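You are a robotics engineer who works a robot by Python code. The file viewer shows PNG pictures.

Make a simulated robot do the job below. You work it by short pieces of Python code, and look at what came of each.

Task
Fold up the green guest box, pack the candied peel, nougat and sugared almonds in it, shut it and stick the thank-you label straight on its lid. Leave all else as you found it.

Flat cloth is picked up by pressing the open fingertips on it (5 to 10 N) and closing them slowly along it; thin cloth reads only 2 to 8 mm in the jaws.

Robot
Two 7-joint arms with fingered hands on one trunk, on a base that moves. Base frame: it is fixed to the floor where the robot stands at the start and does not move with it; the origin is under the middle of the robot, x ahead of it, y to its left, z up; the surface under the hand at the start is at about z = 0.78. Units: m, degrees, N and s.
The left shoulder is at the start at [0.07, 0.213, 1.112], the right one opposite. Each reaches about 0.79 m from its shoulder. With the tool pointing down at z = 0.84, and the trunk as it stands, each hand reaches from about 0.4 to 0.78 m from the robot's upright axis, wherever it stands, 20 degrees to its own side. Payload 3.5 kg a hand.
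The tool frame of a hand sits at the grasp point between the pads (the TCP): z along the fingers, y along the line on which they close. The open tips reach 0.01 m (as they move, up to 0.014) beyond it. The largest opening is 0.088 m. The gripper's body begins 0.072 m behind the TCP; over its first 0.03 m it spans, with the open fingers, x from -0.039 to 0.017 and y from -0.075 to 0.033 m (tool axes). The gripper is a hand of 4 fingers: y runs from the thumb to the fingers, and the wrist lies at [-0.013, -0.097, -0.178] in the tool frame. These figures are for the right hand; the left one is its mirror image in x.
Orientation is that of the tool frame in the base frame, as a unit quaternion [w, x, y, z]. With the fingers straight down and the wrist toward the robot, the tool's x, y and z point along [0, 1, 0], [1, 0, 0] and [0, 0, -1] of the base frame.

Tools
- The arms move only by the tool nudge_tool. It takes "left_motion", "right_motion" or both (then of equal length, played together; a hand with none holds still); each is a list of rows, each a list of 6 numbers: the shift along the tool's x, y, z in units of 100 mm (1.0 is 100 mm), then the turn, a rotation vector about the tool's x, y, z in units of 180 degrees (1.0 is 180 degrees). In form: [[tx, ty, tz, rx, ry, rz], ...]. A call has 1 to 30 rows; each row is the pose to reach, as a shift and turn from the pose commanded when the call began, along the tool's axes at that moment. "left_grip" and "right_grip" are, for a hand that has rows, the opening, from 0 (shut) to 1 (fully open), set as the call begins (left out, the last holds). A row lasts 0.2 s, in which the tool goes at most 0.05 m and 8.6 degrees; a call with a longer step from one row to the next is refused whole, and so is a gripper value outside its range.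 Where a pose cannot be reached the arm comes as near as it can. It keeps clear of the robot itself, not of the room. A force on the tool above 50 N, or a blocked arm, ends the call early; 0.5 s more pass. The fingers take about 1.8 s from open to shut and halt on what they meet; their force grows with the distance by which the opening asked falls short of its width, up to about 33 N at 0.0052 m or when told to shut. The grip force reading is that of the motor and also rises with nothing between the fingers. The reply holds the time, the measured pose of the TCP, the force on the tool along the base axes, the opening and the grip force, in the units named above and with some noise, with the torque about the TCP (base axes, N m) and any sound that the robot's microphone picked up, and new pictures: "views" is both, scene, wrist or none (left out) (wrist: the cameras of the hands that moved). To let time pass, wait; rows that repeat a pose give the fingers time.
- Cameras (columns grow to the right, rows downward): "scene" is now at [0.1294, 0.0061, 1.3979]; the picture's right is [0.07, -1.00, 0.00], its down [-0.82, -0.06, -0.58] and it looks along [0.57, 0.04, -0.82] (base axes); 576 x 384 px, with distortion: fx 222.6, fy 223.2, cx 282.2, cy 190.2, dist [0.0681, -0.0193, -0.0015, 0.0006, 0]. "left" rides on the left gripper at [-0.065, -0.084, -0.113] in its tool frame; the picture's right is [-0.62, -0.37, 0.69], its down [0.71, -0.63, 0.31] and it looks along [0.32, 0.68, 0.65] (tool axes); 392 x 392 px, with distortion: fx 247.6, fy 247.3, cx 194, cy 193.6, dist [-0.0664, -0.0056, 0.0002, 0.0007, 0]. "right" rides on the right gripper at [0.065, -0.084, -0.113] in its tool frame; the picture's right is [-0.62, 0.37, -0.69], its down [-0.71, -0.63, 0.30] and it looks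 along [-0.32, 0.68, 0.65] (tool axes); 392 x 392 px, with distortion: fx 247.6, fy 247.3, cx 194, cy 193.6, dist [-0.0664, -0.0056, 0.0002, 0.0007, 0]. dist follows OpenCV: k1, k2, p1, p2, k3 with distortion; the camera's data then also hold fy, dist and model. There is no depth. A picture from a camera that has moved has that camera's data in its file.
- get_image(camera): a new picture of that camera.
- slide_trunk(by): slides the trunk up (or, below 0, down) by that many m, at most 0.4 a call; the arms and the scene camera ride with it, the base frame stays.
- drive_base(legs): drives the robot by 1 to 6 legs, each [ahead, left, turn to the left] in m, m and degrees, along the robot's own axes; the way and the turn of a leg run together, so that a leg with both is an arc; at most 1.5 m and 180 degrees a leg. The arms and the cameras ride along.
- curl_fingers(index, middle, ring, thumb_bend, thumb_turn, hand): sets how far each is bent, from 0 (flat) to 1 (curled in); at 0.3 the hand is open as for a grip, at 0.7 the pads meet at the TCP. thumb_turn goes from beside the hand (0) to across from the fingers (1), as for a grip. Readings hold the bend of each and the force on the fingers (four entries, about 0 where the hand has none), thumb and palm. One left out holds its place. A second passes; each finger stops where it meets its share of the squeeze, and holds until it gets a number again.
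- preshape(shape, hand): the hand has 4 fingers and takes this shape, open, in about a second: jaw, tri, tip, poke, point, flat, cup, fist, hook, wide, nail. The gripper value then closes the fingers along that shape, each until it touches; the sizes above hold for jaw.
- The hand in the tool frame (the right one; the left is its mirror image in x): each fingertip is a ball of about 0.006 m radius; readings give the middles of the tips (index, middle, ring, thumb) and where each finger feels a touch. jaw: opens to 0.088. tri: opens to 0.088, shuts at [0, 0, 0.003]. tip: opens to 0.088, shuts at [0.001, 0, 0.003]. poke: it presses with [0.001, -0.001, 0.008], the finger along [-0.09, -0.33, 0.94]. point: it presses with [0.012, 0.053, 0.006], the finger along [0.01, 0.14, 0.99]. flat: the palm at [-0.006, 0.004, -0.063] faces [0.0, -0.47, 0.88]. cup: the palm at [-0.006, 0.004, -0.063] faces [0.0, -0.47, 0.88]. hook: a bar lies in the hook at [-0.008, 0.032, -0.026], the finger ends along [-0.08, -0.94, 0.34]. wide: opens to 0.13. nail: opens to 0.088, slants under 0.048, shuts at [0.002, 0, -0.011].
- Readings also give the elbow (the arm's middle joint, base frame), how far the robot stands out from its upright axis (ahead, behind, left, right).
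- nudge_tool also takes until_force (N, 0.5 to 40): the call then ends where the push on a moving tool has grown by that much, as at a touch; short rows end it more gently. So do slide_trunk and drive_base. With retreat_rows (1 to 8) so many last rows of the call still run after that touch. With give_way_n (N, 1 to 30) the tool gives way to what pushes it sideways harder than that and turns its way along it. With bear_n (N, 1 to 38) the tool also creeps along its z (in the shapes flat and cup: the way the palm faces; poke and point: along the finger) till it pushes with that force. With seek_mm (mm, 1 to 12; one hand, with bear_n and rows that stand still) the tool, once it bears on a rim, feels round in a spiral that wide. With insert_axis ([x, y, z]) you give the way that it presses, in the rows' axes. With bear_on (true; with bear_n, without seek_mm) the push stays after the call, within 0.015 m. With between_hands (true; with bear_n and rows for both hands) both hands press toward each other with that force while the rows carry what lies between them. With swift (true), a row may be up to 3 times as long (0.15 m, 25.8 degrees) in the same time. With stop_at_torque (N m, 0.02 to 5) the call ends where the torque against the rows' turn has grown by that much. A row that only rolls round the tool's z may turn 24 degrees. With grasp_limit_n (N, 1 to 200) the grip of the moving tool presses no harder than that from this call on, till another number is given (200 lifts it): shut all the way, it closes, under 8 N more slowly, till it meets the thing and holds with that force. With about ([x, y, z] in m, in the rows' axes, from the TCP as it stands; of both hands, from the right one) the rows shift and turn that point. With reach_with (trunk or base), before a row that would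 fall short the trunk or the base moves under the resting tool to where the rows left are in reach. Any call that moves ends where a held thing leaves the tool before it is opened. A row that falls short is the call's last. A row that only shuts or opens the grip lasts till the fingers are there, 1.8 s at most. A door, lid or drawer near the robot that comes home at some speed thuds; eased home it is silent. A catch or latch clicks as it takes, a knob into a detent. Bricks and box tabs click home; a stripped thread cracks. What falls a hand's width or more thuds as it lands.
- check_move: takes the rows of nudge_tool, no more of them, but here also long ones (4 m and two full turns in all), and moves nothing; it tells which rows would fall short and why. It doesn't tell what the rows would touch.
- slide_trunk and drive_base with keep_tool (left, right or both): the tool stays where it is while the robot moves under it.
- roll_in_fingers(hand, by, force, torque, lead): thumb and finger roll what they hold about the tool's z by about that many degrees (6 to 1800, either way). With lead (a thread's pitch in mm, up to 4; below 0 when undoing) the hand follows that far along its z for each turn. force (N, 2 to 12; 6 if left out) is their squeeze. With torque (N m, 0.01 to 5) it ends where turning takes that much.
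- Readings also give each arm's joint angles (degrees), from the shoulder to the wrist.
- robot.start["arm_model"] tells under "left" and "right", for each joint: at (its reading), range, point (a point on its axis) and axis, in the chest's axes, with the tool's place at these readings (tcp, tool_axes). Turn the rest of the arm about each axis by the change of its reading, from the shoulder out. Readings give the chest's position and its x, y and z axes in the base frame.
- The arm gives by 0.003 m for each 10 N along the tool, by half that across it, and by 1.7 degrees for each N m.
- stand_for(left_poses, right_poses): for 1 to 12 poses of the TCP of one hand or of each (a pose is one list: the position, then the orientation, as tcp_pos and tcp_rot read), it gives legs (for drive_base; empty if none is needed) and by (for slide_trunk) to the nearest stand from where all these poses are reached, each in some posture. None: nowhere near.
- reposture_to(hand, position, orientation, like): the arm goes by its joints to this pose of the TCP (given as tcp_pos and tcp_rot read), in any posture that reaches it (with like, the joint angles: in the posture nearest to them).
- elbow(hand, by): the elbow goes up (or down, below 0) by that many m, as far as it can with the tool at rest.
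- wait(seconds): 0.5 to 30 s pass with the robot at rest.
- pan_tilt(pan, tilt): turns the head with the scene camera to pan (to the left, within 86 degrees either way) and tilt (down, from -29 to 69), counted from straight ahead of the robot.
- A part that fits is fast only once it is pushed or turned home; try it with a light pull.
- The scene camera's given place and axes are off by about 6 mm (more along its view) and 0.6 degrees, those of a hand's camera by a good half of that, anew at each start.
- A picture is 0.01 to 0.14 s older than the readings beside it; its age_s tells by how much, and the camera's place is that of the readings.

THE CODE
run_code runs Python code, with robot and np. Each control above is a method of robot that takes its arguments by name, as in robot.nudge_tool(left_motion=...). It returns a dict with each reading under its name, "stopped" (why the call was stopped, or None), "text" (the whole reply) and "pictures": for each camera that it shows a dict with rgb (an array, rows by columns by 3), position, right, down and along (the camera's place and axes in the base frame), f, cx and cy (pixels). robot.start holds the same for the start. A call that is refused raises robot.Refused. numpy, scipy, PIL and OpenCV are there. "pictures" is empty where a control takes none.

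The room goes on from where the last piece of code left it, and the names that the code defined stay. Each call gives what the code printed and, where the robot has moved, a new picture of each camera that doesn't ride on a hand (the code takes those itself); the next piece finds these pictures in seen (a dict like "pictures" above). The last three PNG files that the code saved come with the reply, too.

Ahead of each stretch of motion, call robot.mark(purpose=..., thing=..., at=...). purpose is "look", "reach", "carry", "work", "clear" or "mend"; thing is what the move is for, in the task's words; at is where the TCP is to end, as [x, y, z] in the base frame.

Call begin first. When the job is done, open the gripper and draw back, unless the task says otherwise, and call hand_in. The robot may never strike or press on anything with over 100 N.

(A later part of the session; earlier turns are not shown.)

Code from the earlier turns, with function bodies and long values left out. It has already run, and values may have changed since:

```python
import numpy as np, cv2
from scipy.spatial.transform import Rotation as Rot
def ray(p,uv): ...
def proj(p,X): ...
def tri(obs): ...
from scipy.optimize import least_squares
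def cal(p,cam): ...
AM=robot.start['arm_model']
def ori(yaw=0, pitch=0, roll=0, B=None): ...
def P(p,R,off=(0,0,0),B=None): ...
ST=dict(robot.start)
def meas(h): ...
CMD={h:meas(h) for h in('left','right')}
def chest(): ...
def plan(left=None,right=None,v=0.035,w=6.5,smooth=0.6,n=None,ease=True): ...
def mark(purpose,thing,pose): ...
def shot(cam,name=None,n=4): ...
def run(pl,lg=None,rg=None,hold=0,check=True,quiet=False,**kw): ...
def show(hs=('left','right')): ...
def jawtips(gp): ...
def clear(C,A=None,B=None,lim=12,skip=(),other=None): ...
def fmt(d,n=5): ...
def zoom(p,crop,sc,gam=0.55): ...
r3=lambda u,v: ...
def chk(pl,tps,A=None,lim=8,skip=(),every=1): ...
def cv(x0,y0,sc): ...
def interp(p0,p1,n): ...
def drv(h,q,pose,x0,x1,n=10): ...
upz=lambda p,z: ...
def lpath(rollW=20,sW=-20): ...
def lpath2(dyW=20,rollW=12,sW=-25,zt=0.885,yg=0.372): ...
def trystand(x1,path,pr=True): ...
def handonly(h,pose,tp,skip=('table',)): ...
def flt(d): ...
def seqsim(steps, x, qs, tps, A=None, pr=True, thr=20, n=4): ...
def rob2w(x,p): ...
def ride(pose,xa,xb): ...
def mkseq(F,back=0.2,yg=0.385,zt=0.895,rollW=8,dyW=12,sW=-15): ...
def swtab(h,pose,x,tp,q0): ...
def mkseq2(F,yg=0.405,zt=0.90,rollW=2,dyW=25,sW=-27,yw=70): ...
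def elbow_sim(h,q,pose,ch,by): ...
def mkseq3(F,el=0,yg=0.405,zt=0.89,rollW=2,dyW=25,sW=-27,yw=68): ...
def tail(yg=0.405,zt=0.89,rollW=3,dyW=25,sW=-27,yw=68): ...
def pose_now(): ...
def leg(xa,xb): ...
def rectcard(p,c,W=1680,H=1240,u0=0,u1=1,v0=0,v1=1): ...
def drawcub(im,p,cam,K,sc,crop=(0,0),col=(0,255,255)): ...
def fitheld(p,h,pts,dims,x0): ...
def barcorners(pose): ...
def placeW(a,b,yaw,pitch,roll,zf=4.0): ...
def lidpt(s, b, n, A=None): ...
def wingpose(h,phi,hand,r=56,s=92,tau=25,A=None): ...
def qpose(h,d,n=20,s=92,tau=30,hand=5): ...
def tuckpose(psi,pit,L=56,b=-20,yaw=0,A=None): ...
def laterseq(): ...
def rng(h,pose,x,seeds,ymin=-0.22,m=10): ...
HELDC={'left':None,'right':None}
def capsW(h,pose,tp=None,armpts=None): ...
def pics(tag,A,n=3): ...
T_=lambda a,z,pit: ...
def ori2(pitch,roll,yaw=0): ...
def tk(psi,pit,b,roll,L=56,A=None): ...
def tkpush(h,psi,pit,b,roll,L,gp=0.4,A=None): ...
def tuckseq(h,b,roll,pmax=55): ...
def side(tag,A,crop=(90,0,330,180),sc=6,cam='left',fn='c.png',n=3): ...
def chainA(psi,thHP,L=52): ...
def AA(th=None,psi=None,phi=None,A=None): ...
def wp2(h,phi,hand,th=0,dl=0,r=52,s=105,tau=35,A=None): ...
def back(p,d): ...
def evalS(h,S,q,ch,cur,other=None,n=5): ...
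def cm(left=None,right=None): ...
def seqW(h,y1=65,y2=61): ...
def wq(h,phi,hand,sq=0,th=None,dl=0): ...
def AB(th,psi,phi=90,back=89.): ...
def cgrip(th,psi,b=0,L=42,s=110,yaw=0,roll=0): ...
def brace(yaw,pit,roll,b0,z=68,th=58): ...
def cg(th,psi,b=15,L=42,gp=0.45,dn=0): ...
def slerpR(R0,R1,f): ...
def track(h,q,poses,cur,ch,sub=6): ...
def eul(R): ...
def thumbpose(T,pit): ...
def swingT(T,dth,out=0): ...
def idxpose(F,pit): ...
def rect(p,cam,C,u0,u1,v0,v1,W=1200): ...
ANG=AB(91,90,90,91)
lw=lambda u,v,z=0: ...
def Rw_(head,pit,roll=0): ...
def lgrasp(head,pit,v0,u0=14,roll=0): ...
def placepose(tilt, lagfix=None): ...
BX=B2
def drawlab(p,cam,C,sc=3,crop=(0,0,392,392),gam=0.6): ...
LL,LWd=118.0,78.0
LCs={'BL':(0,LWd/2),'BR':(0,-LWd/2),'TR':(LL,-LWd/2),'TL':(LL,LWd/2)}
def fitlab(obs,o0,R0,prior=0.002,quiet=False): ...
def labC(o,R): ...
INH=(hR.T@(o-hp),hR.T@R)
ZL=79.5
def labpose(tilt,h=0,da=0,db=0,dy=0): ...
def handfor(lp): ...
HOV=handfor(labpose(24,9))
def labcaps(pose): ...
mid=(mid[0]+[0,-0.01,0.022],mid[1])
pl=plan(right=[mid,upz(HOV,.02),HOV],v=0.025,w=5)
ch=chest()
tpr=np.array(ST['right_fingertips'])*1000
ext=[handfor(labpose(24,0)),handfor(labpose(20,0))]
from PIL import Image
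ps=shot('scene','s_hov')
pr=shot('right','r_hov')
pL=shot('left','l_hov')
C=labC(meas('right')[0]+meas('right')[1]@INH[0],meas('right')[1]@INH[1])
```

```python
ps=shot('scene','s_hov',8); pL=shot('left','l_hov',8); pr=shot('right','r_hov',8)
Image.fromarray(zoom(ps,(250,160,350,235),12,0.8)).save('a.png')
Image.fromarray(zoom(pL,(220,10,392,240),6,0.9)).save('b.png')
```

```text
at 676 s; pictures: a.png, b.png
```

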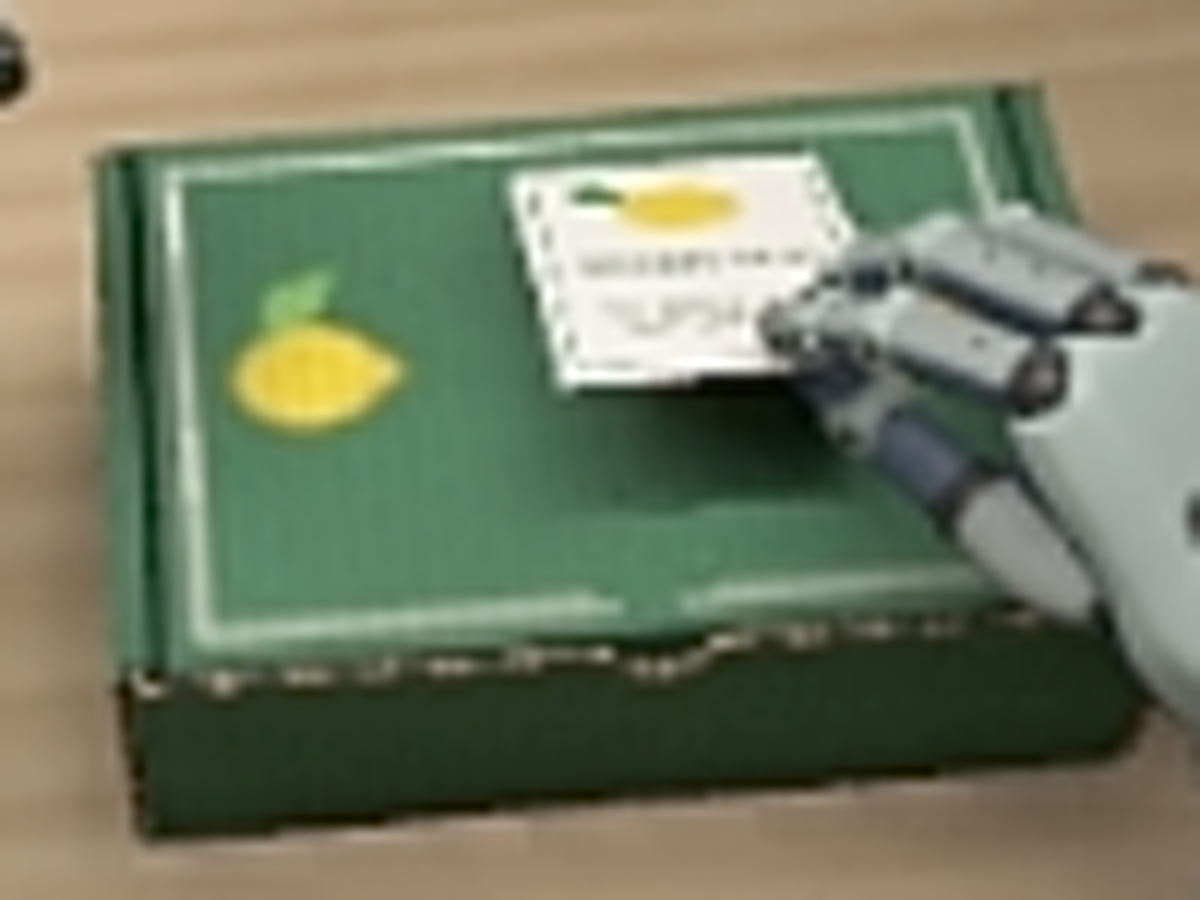

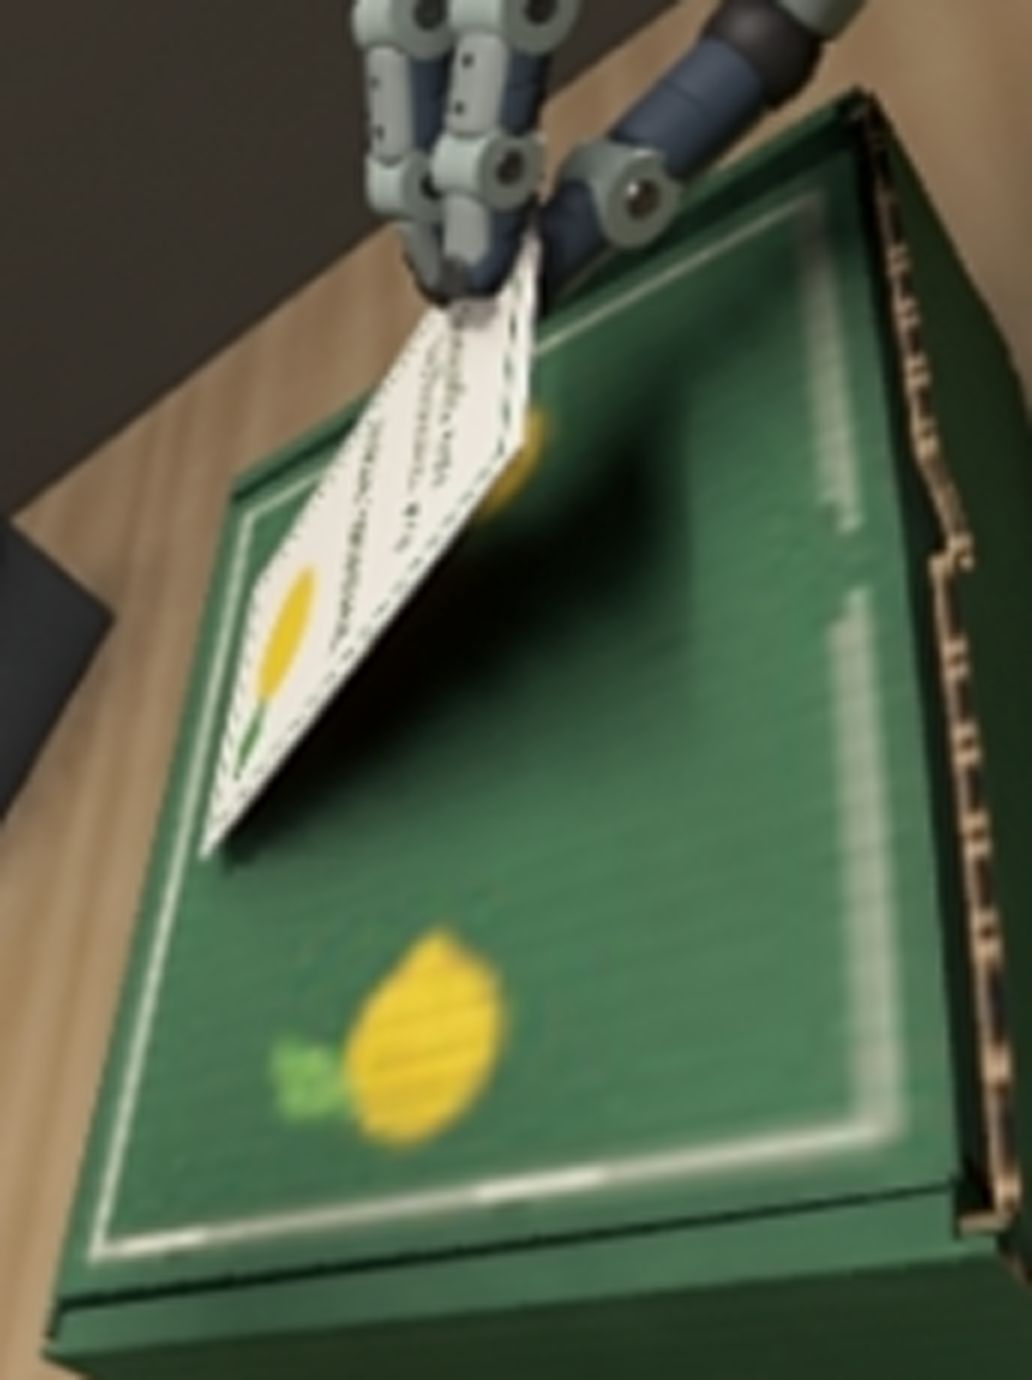

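```python
s_=cv(250,160,12); l_=cv(220,10,6)
cs_=cal(ps,'scene'); cl_=cal(pL,'left'); cr_=cal(pr,'right')
pts={'fTL':(s_(172,176),l_(96,1254)),'fTR':(s_(960,115),l_(248,515)),'fBL':(s_(206,635),l_(880,1130)),
'lTL':(s_(508,176),l_(201,860)),'lTR':(s_(816,153),l_(256,582)),'lBL':(s_(562,390),l_(524,443)),'lem':(s_(306,378),l_(425,1045))}
X={}
for k,(a,b) in pts.items():
    x=tri([(cs_,a),(cl_,b)]); x=x[0] if isinstance(x,tuple) else x
    X[k]=BX.b(x)*1000; print(k,X[k].round(1),(proj(cs_,x)[0]-a).round(1),(proj(cl_,x)[0]-b).round(1))
def hd(v): return np.degrees(np.arctan2(v[1],v[0]))
print('frame long',hd(X['fTL']-X['fTR'])-90,'short',hd(X['fTL']-X['fBL']))
print('label far',hd(X['lTL']-X['lTR'])-90,'side',hd(X['lTL']-X['lBL']), np.linalg.norm(X['lTL']-X['lTR']),np.linalg.norm(X['lTL']-X['lBL']))
print((BX.b(C)*1000).round(1))
```

```text
fTL [ 67.2 102.6  80.5] [-0.1 -0.2] [ 0.6 -0.1]
fTR [ 67.  -99.1  81.7] [-0.  -0.1] [ 0.2 -0. ]
fBL [-64.4 101.1  74.8] [ 0. -0.] [0.1 0. ]
lTL [53.5 18.9 87.1] [-0.  -0.2] [ 0.4 -0. ]
lTR [ 51.3 -58.   89.5] [-0.  -0.1] [ 0.2 -0. ]
lBL [-48.2  21.4 137.4] [-0.  -0.3] [ 1.1 -0. ]
lem [ 1.3 73.4 79.6] [-0. -0.] [0.1 0. ]
frame long -0.04839947033478609 short 0.6429815880551183
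label far -1.6976940036282429 side -1.4102388740642071 77.00934752661813 113.45541044987544
[[-50.   21.4 136.4]
 [-50.1 -56.6 136.5]
 [ 57.5 -56.7  88. ]
 [ 57.6  21.3  87.9]]
at 676 s; pictures: none, as the robot has not moved
```

```python
from scipy.ndimage import map_coordinates
def edgepts(p,a,b,kind,n=14,hw=2.5,t0=0.12,t1=0.88,ch=None):
    im=p['rgb'].astype(float); im=im[...,2] if ch is None else ch(im)
    a=np.array(a); b=np.array(b); d=(b-a)/np.linalg.norm(b-a); nn=np.array([-d[1],d[0]]); out=[]
    s=np.linspace(-hw,hw,51); L=np.linalg.norm(b-a)*(t1-t0)/n
    for t in np.linspace(t0,t1,n):
        c=a+(b-a)*t; pr_=0
        for e in np.linspace(-L/2,L/2,5):
            q=c+e*d+s[:,None]*nn; pr_=pr_+map_coordinates(im,[q[:,1],q[:,0]],order=3,mode='nearest')
        if kind=='ridge':
            w=np.clip(pr_-(pr_.min()+0.5*np.ptp(pr_)),0,None)
        else:
            gr=np.gradient(pr_)*kind; w=np.clip(gr-0.5*gr.max(),0,None)
        out.append(c+nn*(w@s/w.sum()))
    return np.array(out)
E=[]
def addE(cam,p,obj,edge,a,b,kind,**k): E.append((cam,p,obj,edge,edgepts(p,a,b,kind,**k)))
# scene
addE('scene',ps,'f','T',s_(172,176),s_(960,115),'ridge',hw=1.8,n=20,t0=.04,t1=.96); addE('scene',ps,'f','L',s_(206,635),s_(172,176),'ridge',hw=1.8)
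addE('scene',ps,'f','B',s_(206,635),s_(590,606),'ridge',hw=2,n=8); addE('scene',ps,'f','B',s_(715,598),s_(960,577),'ridge',hw=2,n=6); addE('scene',ps,'f','R',s_(960,115),s_(990,200),'ridge',hw=1.8,n=3,t0=.3)
addE('scene',ps,'l','T',s_(508,176),s_(816,153),1,hw=1.3,n=10); addE('scene',ps,'l','L',s_(562,390),s_(508,176),1,hw=1.5,n=8); addE('scene',ps,'l','R',s_(816,153),s_(858,235),1,hw=1.5,n=3,t0=.25); addE('scene',ps,'l','B',s_(770,374),s_(562,390),1,hw=1.5,n=6)
# left
addE('left',pL,'f','T',l_(96,1254),l_(248,515),'ridge',hw=1.8,n=20); addE('left',pL,'f','L',l_(880,1130),l_(96,1254),'ridge',hw=4,n=20)
addE('left',pL,'f','B',l_(880,1130),l_(852,620),'ridge',hw=7,n=10); addE('left',pL,'f','B',l_(838,500),l_(810,200),'ridge',hw=6,n=6); addE('left',pL,'f','R',l_(810,198),l_(540,348),'ridge',hw=3,n=8)
addE('left',pL,'l','T',l_(201,860),l_(256,582),1,hw=1.3,n=10); addE('left',pL,'l','L',l_(524,443),l_(201,860),1,hw=2,n=14); addE('left',pL,'l','R',l_(256,582),l_(432,308),1,hw=1.5,n=8); addE('left',pL,'l','B',l_(538,260),l_(524,443),1,hw=1.5,n=6)
def pert(c,x):
    c=dict(c); R=Rot.from_rotvec(np.radians(x[3:])).as_matrix()
    c['position']=np.array(c['position'])+x[:3]/1000
    for k in('right','down','along'): c[k]=R@np.array(c[k])
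    return c
o0=meas('right')[0]+meas('right')[1]@INH[0]; R0=meas('right')[1]@INH[1]
robs=[('BL',r3(329,538)),('TL',r3(322,833)),('TR',r3(523,979))]
def unb(x):
    o=o0+x[:3]/1000; R=Rot.from_rotvec(np.radians(x[3:6])).as_matrix()@R0
    Rf=BX.R@Rot.from_rotvec(np.radians(x[9:12])).as_matrix(); of=BX.w(np.array([0,0,79.5])/1000+x[6:9]/1000)
    ha,hb=67+x[12],101+x[13]
    F=np.array([of+Rf@np.array([i*ha,j*hb,0])/1000 for i,j in((-1,1),(-1,-1),(1,-1),(1,1))])
    return o,R,of,Rf,F,{'scene':pert(cs_,x[14:20]),'left':pert(cl_,x[20:26]),'right':pert(cr_,x[26:32])}
EI={'B':(0,1),'R':(1,2),'T':(2,3),'L':(3,0)}
def resb(x,det=False):
    o,R,of,Rf,F,cc=unb(x); Cc=labC(o,R); out=[]
    for cam,p,obj,e,uv in E:
        Q=(F if obj=='f' else Cc); A,B=Q[EI[e][0]],Q[EI[e][1]]; c=cc[cam]
        nrm=np.cross(A-c['position'],B-c['position']); nrm/=np.linalg.norm(nrm); d=ray(c,uv); d/=np.linalg.norm(d,axis=1)[:,None]
        rr=d@nrm*240; out.append(rr/0.5)
        if det: print(cam,obj,e,rr.mean().round(2),rr.std().round(2))
    for k,uv in robs: out.append((proj(cc['right'],o+R@np.r_[LCs[k],0]/1000)[0]-uv)/0.5)
    out+= [x[12:14]/2,x[14:17]/2,x[17:20]/.2,x[20:23]/2,x[23:26]/.4,x[26:29]/2,x[29:32]/.4,x[6:12]/3]
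    return np.concatenate(out)
s=least_squares(resb,np.zeros(32)); resb(s.x,True); o,R,of,Rf,F,cc=unb(s.x); print(s.x.round(1))
print('frame',(BX.b(F)*1000).round(1)); print('label in lid frame',((labC(o,R)-of)@Rf*1000).round(1)); print(Rot.from_matrix(Rf.T@R).as_euler('ZYX',degrees=True).round(2))
```

```text
scene f T 0.05 0.11
scene f L 0.0 0.06
scene f B -0.06 0.02
scene f B -0.03 0.03
scene f R 0.04 0.08
scene l T -0.16 0.12
scene l L -0.05 0.13
scene l R -0.16 0.02
scene l B 0.01 0.19
left f T -0.02 0.03
left f L 0.0 0.03
left f B -0.0 0.03
left f B 0.04 0.54
left f R -0.02 0.02
left l T -0.02 0.1
left l L 0.0 0.04
left l R 0.08 0.09
left l B -0.05 0.07
[ 3.   1.5  1.9 -0.8  2.5 -1.3  3.3  1.8 -1.3  0.4 -2.2  0.3 -0.4  0.7
  0.1  0.8  1.   0.  -0.1  0.   0.6  0.1 -0.7  0.2 -0.3  0.1 -2.2 -1.6
  0.3  0.1  0.5 -0.1]
frame [[ -63.7  103.2   76.2]
 [ -62.7 -100.2   74.9]
 [  70.3  -99.6   80.1]
 [  69.4  103.8   81.4]]
label in lid frame [[-47.1  22.   61.2]
 [-49.2 -56.   63.3]
 [ 54.  -60.2   6.2]
 [ 56.1  17.7   4.2]]
[-2.35 28.91 -1.7 ]
at 676 s; pictures: none, as the robot has not moved
```

```python
tpR=np.array(ST['right_fingertips'])*1000
Cc=capsW('right',meas('right'),tpR)
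for a,b,r_,n in Cc: print(n,(BX.b(a)*1000).round(0),(BX.b(b)*1000).round(0),round(r_*1000,1))
print(HELDC)
# triangulate the thumb joint disc and base from left + right + scene cameras
l3=lambda u,v:r3(u,v)
for nm,a,b in [('disc',r3(981,130),r3(532,706))]:
    x=tri([(cc['left'],a),(cc['right'],b)]); x=x[0] if isinstance(x,tuple) else x; print(nm,(BX.b(x)*1000).round(1),((x-meas('right')[0])@meas('right')[1]*1000).round(1))
```

```text
idx1 [-78. -55. 180.] [-58. -41. 165.] 9.5
idx2 [-58. -41. 165.] [-47. -33. 150.] 7.5
idx3 [-47. -33. 150.] [-41. -29. 138.] 6.2
mid1 [-67. -69. 179.] [-50. -55. 160.] 9.5
mid2 [-50. -55. 160.] [-39. -45. 145.] 7.5
mid3 [-39. -45. 145.] [-32. -39. 134.] 6.2
ring1 [-55. -83. 178.] [-40. -67. 161.] 9.5
ring2 [-40. -67. 161.] [-31. -58. 145.] 7.5
ring3 [-31. -58. 145.] [-28. -53. 133.] 6.2
palm [-83. -63. 178.] [-136. -109.  128.] 14.0
palm [-73. -75. 178.] [-129. -118.  128.] 14.0
palm [-64. -87. 177.] [-123. -126.  127.] 14.0
thenar [-93. -74. 147.] [-80. -63. 139.] 16.0
th1 [-80. -63. 139.] [-70. -56. 133.] 12.0
th2 [-70. -56. 133.] [-52. -41. 128.] 9.0
th3 [-52. -41. 128.] [-42. -33. 129.] 6.3
ring_ [-147. -134.  118.] [-152. -138.  116.] 34.0
wrist [-182. -161.  104.] [-191. -167.  100.] 45.0
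cam [-197.  -68.   91.] [-197.  -68.   90.] 19.0
brk [-168. -121.  114.] [-205.  -77.   88.] 10.0
{'left': None, 'right': None}
disc [-57.3 -38.7 126.9] [  6.6 -12.2 -12.1]
at 676 s; pictures: none, as the robot has not moved
```

```python
LIDF=(of.copy(),Rf.copy()); LAB=(o.copy(),R.copy())
def labposeL(tilt,h=0,da=0,db=0):
    of,Rf=LIDF; Rl=Rf@Rot.from_euler('Y',tilt,degrees=True).as_matrix(); far=of+Rf@np.array([LL/2-0.5+da,-19+db,h])/1000
    return far-Rl@np.array([LL/1000,0,0]),Rl
c0=CMD['right']; INC=(c0[1].T@(LAB[0]-c0[0]),c0[1].T@LAB[1])   # label in the commanded hand frame
def handC(lp): R=lp[1]@INC[1].T; return (lp[0]-R@INC[0],R)
pivT=np.array([0.003,-0.0006,0.0025]); mp_=meas('right'); pivW=mp_[0]+mp_[1]@pivT; pivL=LAB[1].T@(pivW-LAB[0]); pivC=c0[1].T@(pivW-c0[0]); print('pivot in label',(pivL*1000).round(1))
def armpose(tl,th,h=0,da=0,db=0):
    lp=labposeL(tl,h,da,db); Rh=handC(labposeL(th))[1]; return (lp[0]+lp[1]@pivL-Rh@pivC,Rh)
rows=[armpose(28,28,3),armpose(26.5,26.5,0.5),armpose(24,26,0),armpose(20.5,25.5),armpose(17,25),armpose(14,24.5),armpose(12,24.3)]
for p in rows: print((BX.b(p[0])*1000).round(1),eul(p[1]))
cm(right=rows)
chk({'right':rows},{'right':tpR,'left':jawtips(0.8)*[-1,1,1]},lim=15)
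for q,e,pts in track('right',np.array(ST['right_joint angles']),rows,CMD['right'],chest()): print(q.round(),round(e,4),pts[3:6,1].min().round(3))
```

```text
pivot in label [  8.3 -14.8  -2.3]
[-36.9 -37.7 130. ] [40.  3. 73.]
[-37.9 -37.7 124.9] [40.  2. 74.]
[-39.7 -37.7 120. ] [40.  2. 74.]
[-41.9 -37.6 113.6] [40.  2. 75.]
[-43.7 -37.6 107.2] [40.  1. 75.]
[-44.9 -37.6 101.6] [40.  1. 75.]
[-45.5 -37.5  97.8] [40.  1. 76.]
every row is in reach
0  r e0.000 mg0 y-0.194 | r: 
1  r e0.000 mg0 y-0.193 | r: 
2  r e0.000 mg0 y-0.192 | r: 
3  r e0.000 mg0 y-0.191 | r: table/fore1:14
4  r e0.000 mg0 y-0.190 | r: table/fore1:7 lid/th2:12 lid/th1:12 front/th1:12
5  r e0.000 mg0 y-0.189 | r: table/fore1:1 lid/th2:6 lid/th1:6 table/wrist:6
6  r e0.000 mg0 y-0.188 | r: table/fore1:-2 table/wrist:2 lid/th1:2 lid/th2:2
[  75.   56.   35.  113.  -84.   -4. -117.] 0.0 -0.194
[  72.   56.   39.  112.  -84.   -5. -117.] 0.0 -0.193
[  69.   56.   41.  111.  -84.   -7. -118.] 0.0 -0.192
[  67.   56.   43.  109.  -84.   -8. -118.] 0.0 -0.191
[  64.   56.   45.  108.  -84.   -9. -118.] 0.0 -0.19
[  61.   56.   47.  107.  -84.  -10. -118.] 0.0 -0.189
[  60.   55.   49.  106.  -84.  -11. -118.] 0.0 -0.188
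at 676 s; pictures: scene
```

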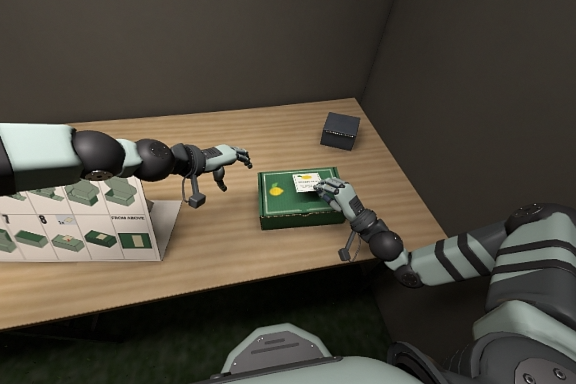

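```python
rows=[armpose(28.5,29,3),armpose(27,29,0.5),armpose(24,29,0),armpose(20.5,29),armpose(17,29),armpose(14,29),armpose(12,29)]
for p in rows: print((BX.b(p[0])*1000).round(1),eul(p[1]))
cm(right=rows)
chk({'right':rows},{'right':tpR,'left':jawtips(0.8)*[-1,1,1]},lim=15)
for q,e,pts in track('right',np.array(ST['right_joint angles']),rows,CMD['right'],chest()): print(q.round(),round(e,4),pts[3:6,1].min().round(3))
print(AM['right']['range'])
```

```text
[-36.4 -37.7 130.8] [40.  4. 72.]
[-37.5 -37.7 125.7] [40.  4. 72.]
[-39.7 -37.7 119.9] [40.  4. 72.]
[-41.8 -37.6 113.6] [40.  4. 72.]
[-43.6 -37.6 107.1] [40.  4. 72.]
[-44.8 -37.6 101.5] [40.  4. 72.]
[-45.4 -37.5  97.7] [40.  4. 72.]
every row is in reach
0  r e0.000 mg0 y-0.194 | r: 
1  r e0.000 mg0 y-0.193 | r: 
2  r e0.000 mg0 y-0.193 | r: 
3  r e0.000 mg0 y-0.192 | r: 
4  r e0.000 mg0 y-0.191 | r: lid/th2:12 lid/th1:14 front/th1:14 lid/th3:15
5  r e0.000 mg0 y-0.191 | r: lid/th2:7 lid/th1:8 front/th1:8 lid/th3:9
6  r e0.000 mg0 y-0.190 | r: lid/th2:3 lid/th1:4 front/th1:5 lid/th3:6
[  77.   56.   34.  114.  -84.   -3. -116.] 0.0 -0.194
[  75.   56.   35.  113.  -84.   -3. -116.] 0.0 -0.193
[  74.   56.   36.  113.  -84.   -4. -116.] 0.0 -0.193
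[  71.   56.   38.  112.  -84.   -4. -117.] 0.0 -0.192
[  69.   56.   39.  111.  -84.   -5. -117.] 0.0 -0.191
[  67.   56.   40.  110.  -84.   -6. -117.] 0.0 -0.191
[  66.   55.   41.  109.  -84.   -6. -117.] 0.0 -0.19
[[-66.0, 170.0], [-23.0, 147.0], [-147.0, 147.0], [2.0, 144.0], [-84.0, 84.0], [-115.0, 115.0], [-172.0, 172.0]]
at 676 s; pictures: scene
```

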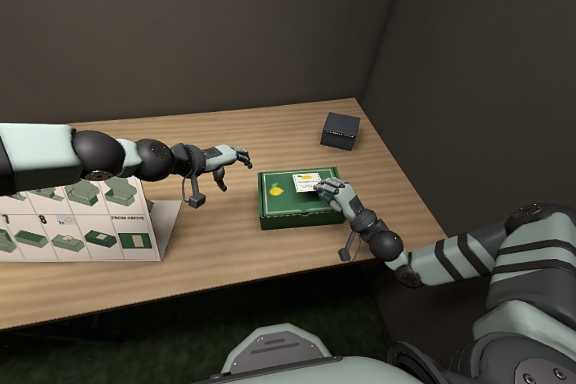

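```python
mark('carry','thank-you label',rows[-1])
r=run({'right':rows},until_force=3)
ps=shot('scene','s_low',8); pL=shot('left','l_low',8); pr=shot('right','r_low',4)
Image.fromarray(zoom(ps,(250,160,350,235),12,0.8)).save('a.png')
Image.fromarray(zoom(pL,(220,10,392,240),6,0.9)).save('b.png')
Image.fromarray(zoom(pr,(0,0,392,392),3,0.6)).save('c.png')
```

```text
t 677.8 stopped: None
  !! ['stops so far: 1']
  right tcp [-46.6 -36.1 100. ] err [-1.2  1.4  2.3] F [-0.5 -0.1  0.4] mF None w 0.0 ff [3.1, 2.9, 1.4, 0.0, 7.0, 0.1] q [  63.   58.   47.  111.  -80.   -8. -118.] elb [ 0.16 -0.2   1.01]
     tips [[-46.6, -29.4, 103.8], [-37.5, -40.8, 101.3], [-31.3, -53.1, 98.2], [-47.6, -34.7, 94.6]] touch [[-47.2, -28.9, 99.6], [-38.1, -39.6, 97.4], [-33.1, -53.2, 93.0], [-46.5, -35.9, 98.0]]
at 678 s; pictures: scene, a.png, b.png, c.png
```

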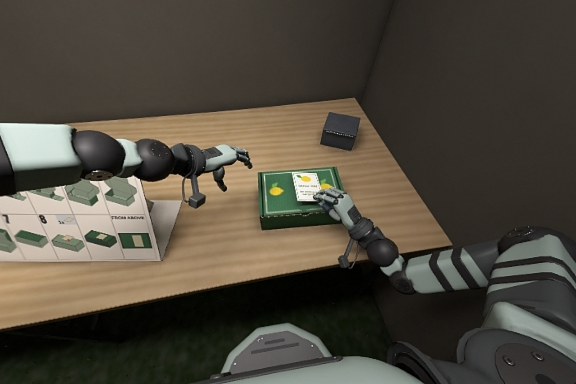

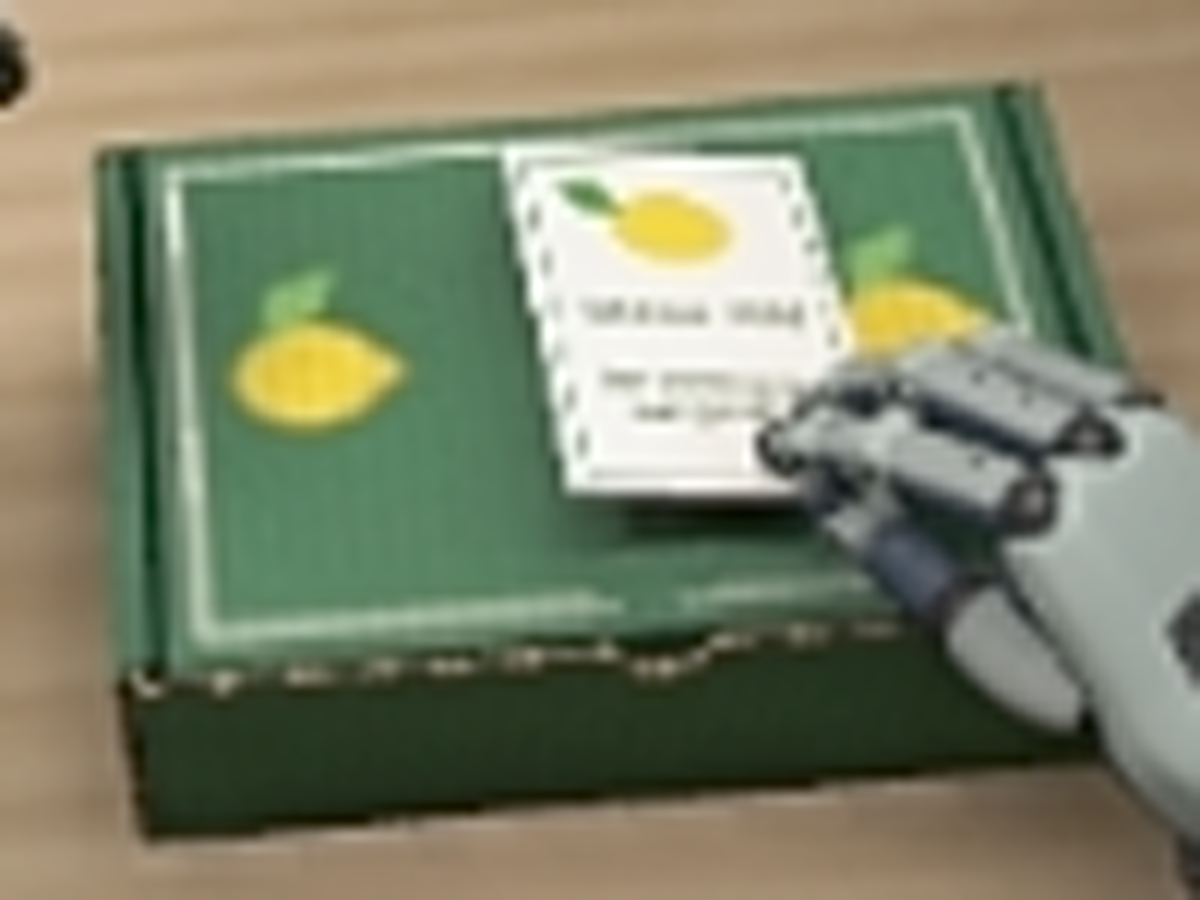

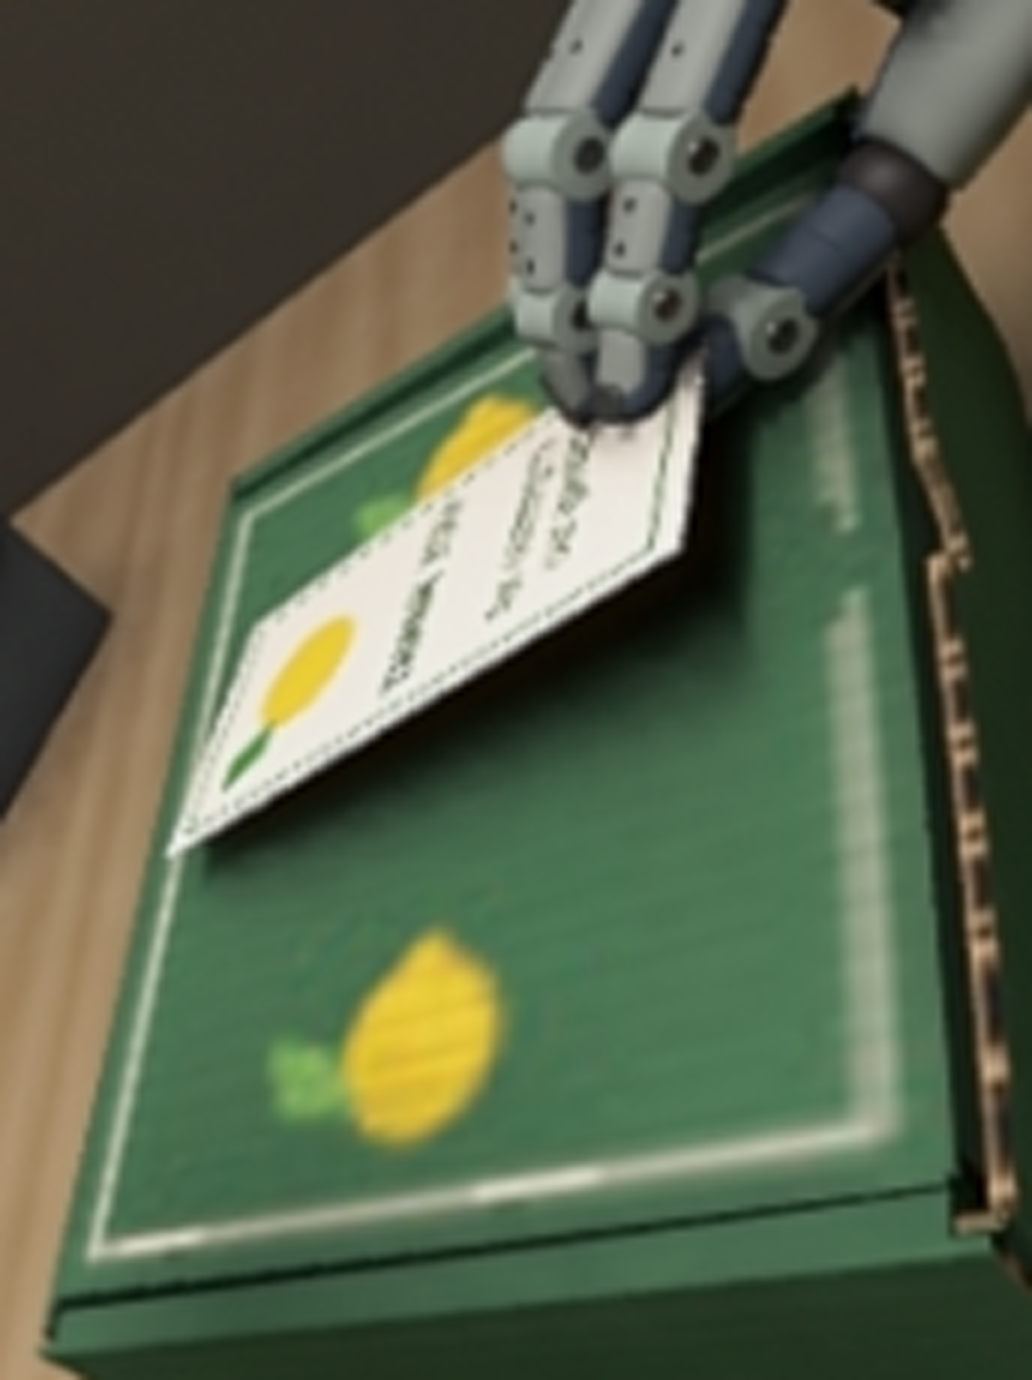

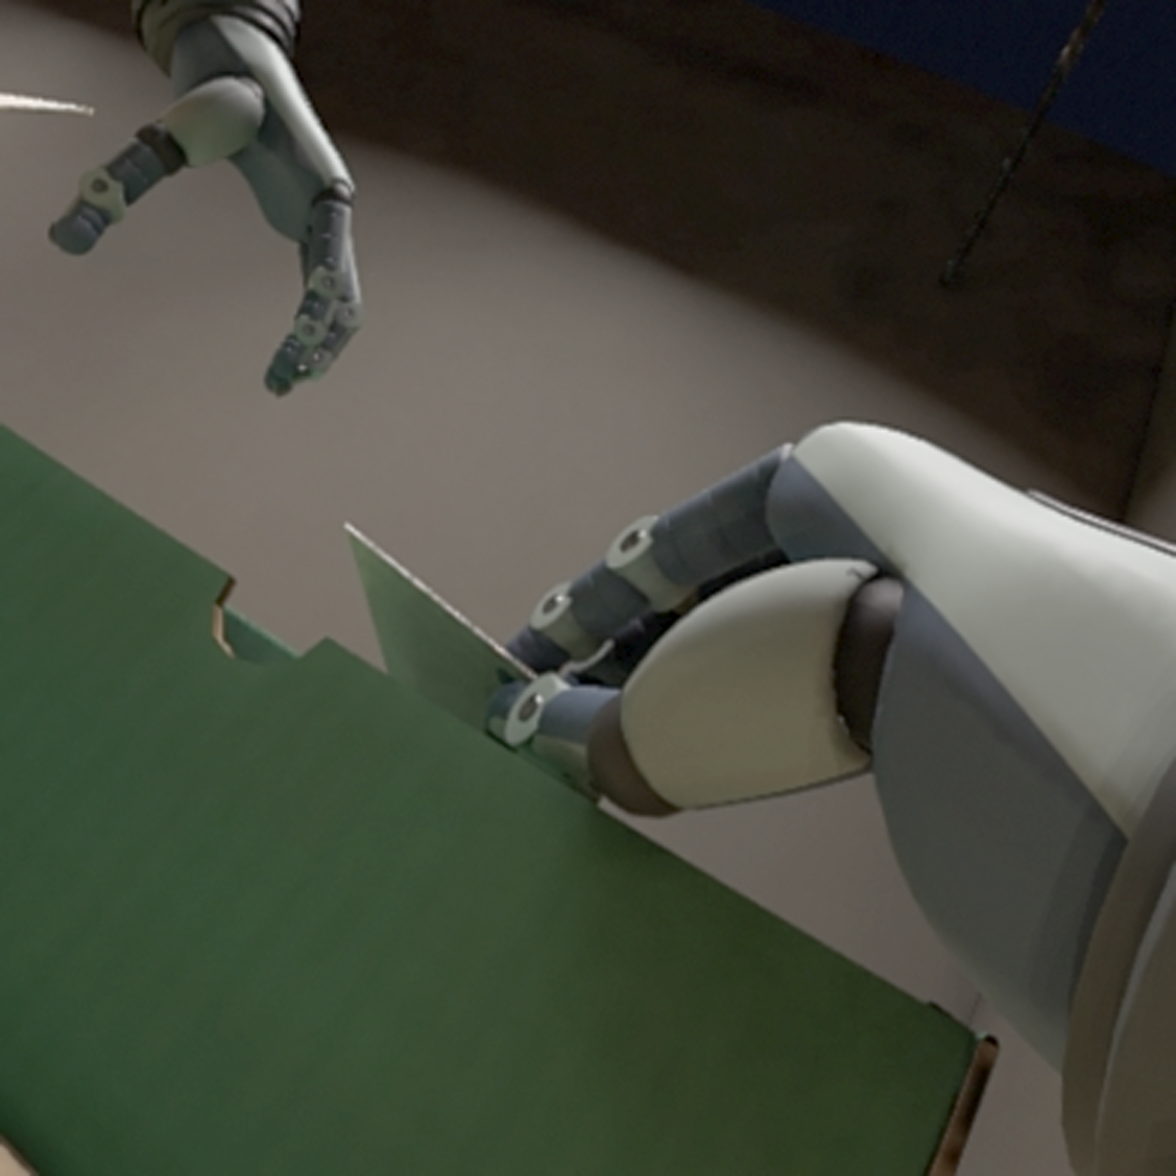

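```python
CORR={'scene':s.x[14:20].copy(),'left':s.x[20:26].copy(),'right':s.x[26:32].copy()}
def fitlab2(obs,o0,R0):
    cs=[pert(cal(p,cam),CORR[cam]) for p,cam,k,uv in obs]
    def un(x): return o0+x[:3]/1000,Rot.from_rotvec(np.radians(x[3:])).as_matrix()@R0
    def res(x):
        o,R=un(x); return np.concatenate([proj(c,o+R@np.r_[LCs[k],0]/1000)[0]-np.array(uv) for c,(p,cam,k,uv) in zip(cs,obs)]+[x*0.002])
    s=least_squares(res,np.zeros(6)); o,R=un(s.x); print('res',np.abs(s.fun[:2*len(obs)]).reshape(-1,2).max(1).round(1))
    of,Rf=LIDF; print('label in lid frame',((labC(o,R)-of)@Rf*1000).round(1).tolist(),'centre',((labC(o,R).mean(0)-of)@Rf*1000).round(1)); print(Rot.from_matrix(Rf.T@R).as_euler('ZYX',degrees=True).round(2))
    return o,R
obs=[(ps,'scene','TL',s_(502,146)),(ps,'scene','TR',s_(802,157)),(ps,'scene','BL',s_(568,492)),(pL,'left','TL',l_(168,858)),(pL,'left','TR',l_(254,622)),(pL,'left','BL',l_(682,550)),(pr,'right','BL',r3(346,524))]
LAB=fitlab2(obs,*labposeL(12))
mp_=meas('right'); print('touch in label',((mp_[0]+np.array(ST['right_touch'])@mp_[1].T-LAB[0])@LAB[1]*1000).round(1))
```

```text
res [0.3 0.4 0.3 0.6 0.2 1.6 1.3]
label in lid frame [[-56.5, 18.6, 31.2], [-59.1, -58.7, 21.4], [56.7, -59.8, -1.2], [59.3, 17.6, 8.5]] centre [  0.1 -20.6  15. ]
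[-0.5  11.05  7.34]
touch in label [[  8.5 -10.2   0.2]
 [ 17.9 -20.9   0.9]
 [ 23.5 -34.9  -0.8]
 [  9.4 -17.4  -0.2]]
at 678 s; pictures: none, as the robot has not moved
```

```python
c0=CMD['right']; INC=(c0[1].T@(LAB[0]-c0[0]),c0[1].T@LAB[1])
RT=handC(labposeL(10,-0.8)); print((BX.b(RT[0])*1000).round(1),eul(RT[1]))
tpL=np.array(ST['left_fingertips'])*1000; TH=tpL[3]
RL=ori(-70,17)
Lh=P([38,-19,104],RL,TH); Lv=P([25,30,135],ori(-65,16.5),TH)
pl=plan(left=[Lv,Lh],right=[RT],v=0.04)
print(len(pl['left']))
cm(pl['left'],pl['right'])
chk(pl,{'right':tpR,'left':tpL},lim=15)
for q,e,pts in track('right',np.array(ST['right_joint angles']),pl['right'],CMD['right'],chest()): print(q.round(),round(e,4),pts[3:6,1].min().round(3))
for q,e,pts in track('left',np.array(ST['left_joint angles']),pl['left'],CMD['left'],chest()): print(q.round(),round(e,4))
```

```text
[-44.5 -36.5  93.8] [41. -2. 68.]
8
every row is in reach
0  l e0.000 mg30 r e0.000 mg3 y-0.195 | l:  || r: lid/th2:3 lid/th1:4 front/th1:5 lid/th3:5
1  l e0.000 mg35 r e0.000 mg4 y-0.195 | l:  || r: lid/th2:2 lid/th1:4 front/th1:4 lid/th3:5
2  l e0.000 mg41 r e0.000 mg4 y-0.195 | l:  || r: lid/th2:2 lid/th1:4 front/th1:4 lid/th3:4
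3  l e0.000 mg37 r e0.000 mg4 y-0.195 | l:  || r: lid/th2:1 lid/th1:4 lid/th3:4 front/th1:4
4  l e0.000 mg31 r e0.000 mg4 y-0.196 | l:  || r: lid/th2:1 lid/th1:3 lid/th3:4 front/th1:4
5  l e0.000 mg26 r e0.000 mg4 y-0.196 | l:  || r: lid/th2:0 lid/th3:3 lid/th1:3 front/th1:4
6  l e0.000 mg21 r e0.000 mg4 y-0.196 | l:  || r: lid/th2:-0 lid/th3:2 lid/th1:3 front/th1:4
7  l e0.000 mg18 r e0.000 mg4 y-0.196 | l:  || r: lid/th2:-0 lid/th3:2 lid/th1:3 front/th1:4
[  64.   58.   46.  110.  -80.   -8. -118.] 0.0 -0.195
[  65.   57.   45.  110.  -80.   -7. -118.] 0.0 -0.195
[  66.   57.   43.  110.  -80.   -7. -118.] 0.0 -0.195
[  68.   57.   42.  110.  -80.   -7. -119.] 0.0 -0.195
[  69.   57.   40.  110.  -79.   -7. -119.] 0.0 -0.196
[  70.   57.   39.  110.  -79.   -7. -120.] 0.0 -0.196
[  72.   57.   37.  111.  -79.   -6. -120.] 0.0 -0.196
[  72.   57.   37.  111.  -79.   -6. -121.] 0.0 -0.196
[129.  30.  42. 113.   6.   3. -60.] 0.0
[126.  25.  44. 108.   5.   1. -60.] 0.0001
[123.  20.  46. 102.   4.  -1. -60.] 0.0001
[120.  14.  48.  96.   3.  -3. -60.] 0.0001
[117.   9.  49.  88.   2.  -7. -60.] 0.0001
[113.   4.  50.  80.   1. -10. -61.] 0.0001
[109.  -2.  50.  71.  -0. -14. -63.] 0.0001
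[106.  -5.  50.  66.  -1. -16. -64.] 0.0
at 678 s; pictures: scene
```

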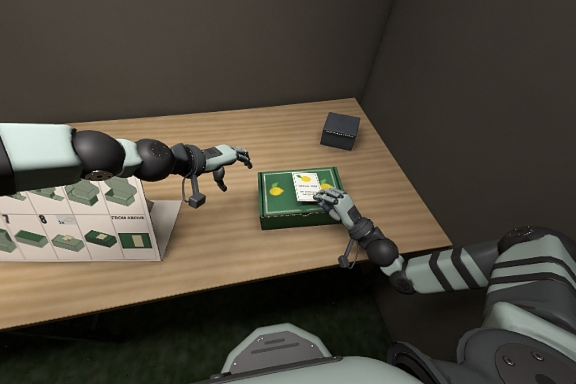

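```python
RT=handC(labposeL(10.5,-0.8))
pl=plan(left=[Lv,Lh],right=[RT],v=0.04)
mark('reach','thank-you label',Lh)
r=run(pl)
ps=shot('scene','s_pin0',6); pL=shot('left','l_pin0',6); pr=shot('right','r_pin0',4)
Image.fromarray(zoom(ps,(250,160,350,235),12,0.8)).save('a.png')
Image.fromarray(zoom(pL,(0,0,392,392),3,0.8)).save('b.png')
Image.fromarray(zoom(pr,(0,0,392,392),3,0.6)).save('c.png')
```

```text
t 679.9 stopped: None
  !! ['stops so far: 1']
  left tcp [ 53.6 -54.4 118.5] err [ 2.3  1.4 -0.8] F [-0.8 -0.7  0.2] mF None w 0.0715 ff [0.0, 0.1, 0.1, 0.1, 0.0, 0.0] q [107.  -5.  48.  66.  -2. -16. -62.] elb [0.32 0.42 1.17]
     tips [[62.7, -94.5, 126.9], [75.9, -88.5, 128.7], [89.6, -83.2, 129.0], [40.3, -17.6, 103.1]] touch None
  right tcp [-44.6 -35.5  96. ] err [-0.3  1.1  1.3] F [ 0.1 -0.7  0.8] mF None w 0.0 ff [3.0, 3.0, 1.5, 0.1, 7.0, 0.0] q [  62.   63.   53.  114.  -68.  -10. -124.] elb [ 0.14 -0.21  1.02]
     tips [[-44.8, -28.3, 99.0], [-35.4, -39.7, 97.8], [-29.0, -52.2, 96.3], [-45.7, -34.7, 90.5]] touch [[-46.0, -28.9, 94.2], [-36.4, -38.9, 93.4], [-31.3, -53.2, 91.4], [-43.9, -35.2, 93.4]]
at 680 s; pictures: scene, a.png, b.png, c.png
```

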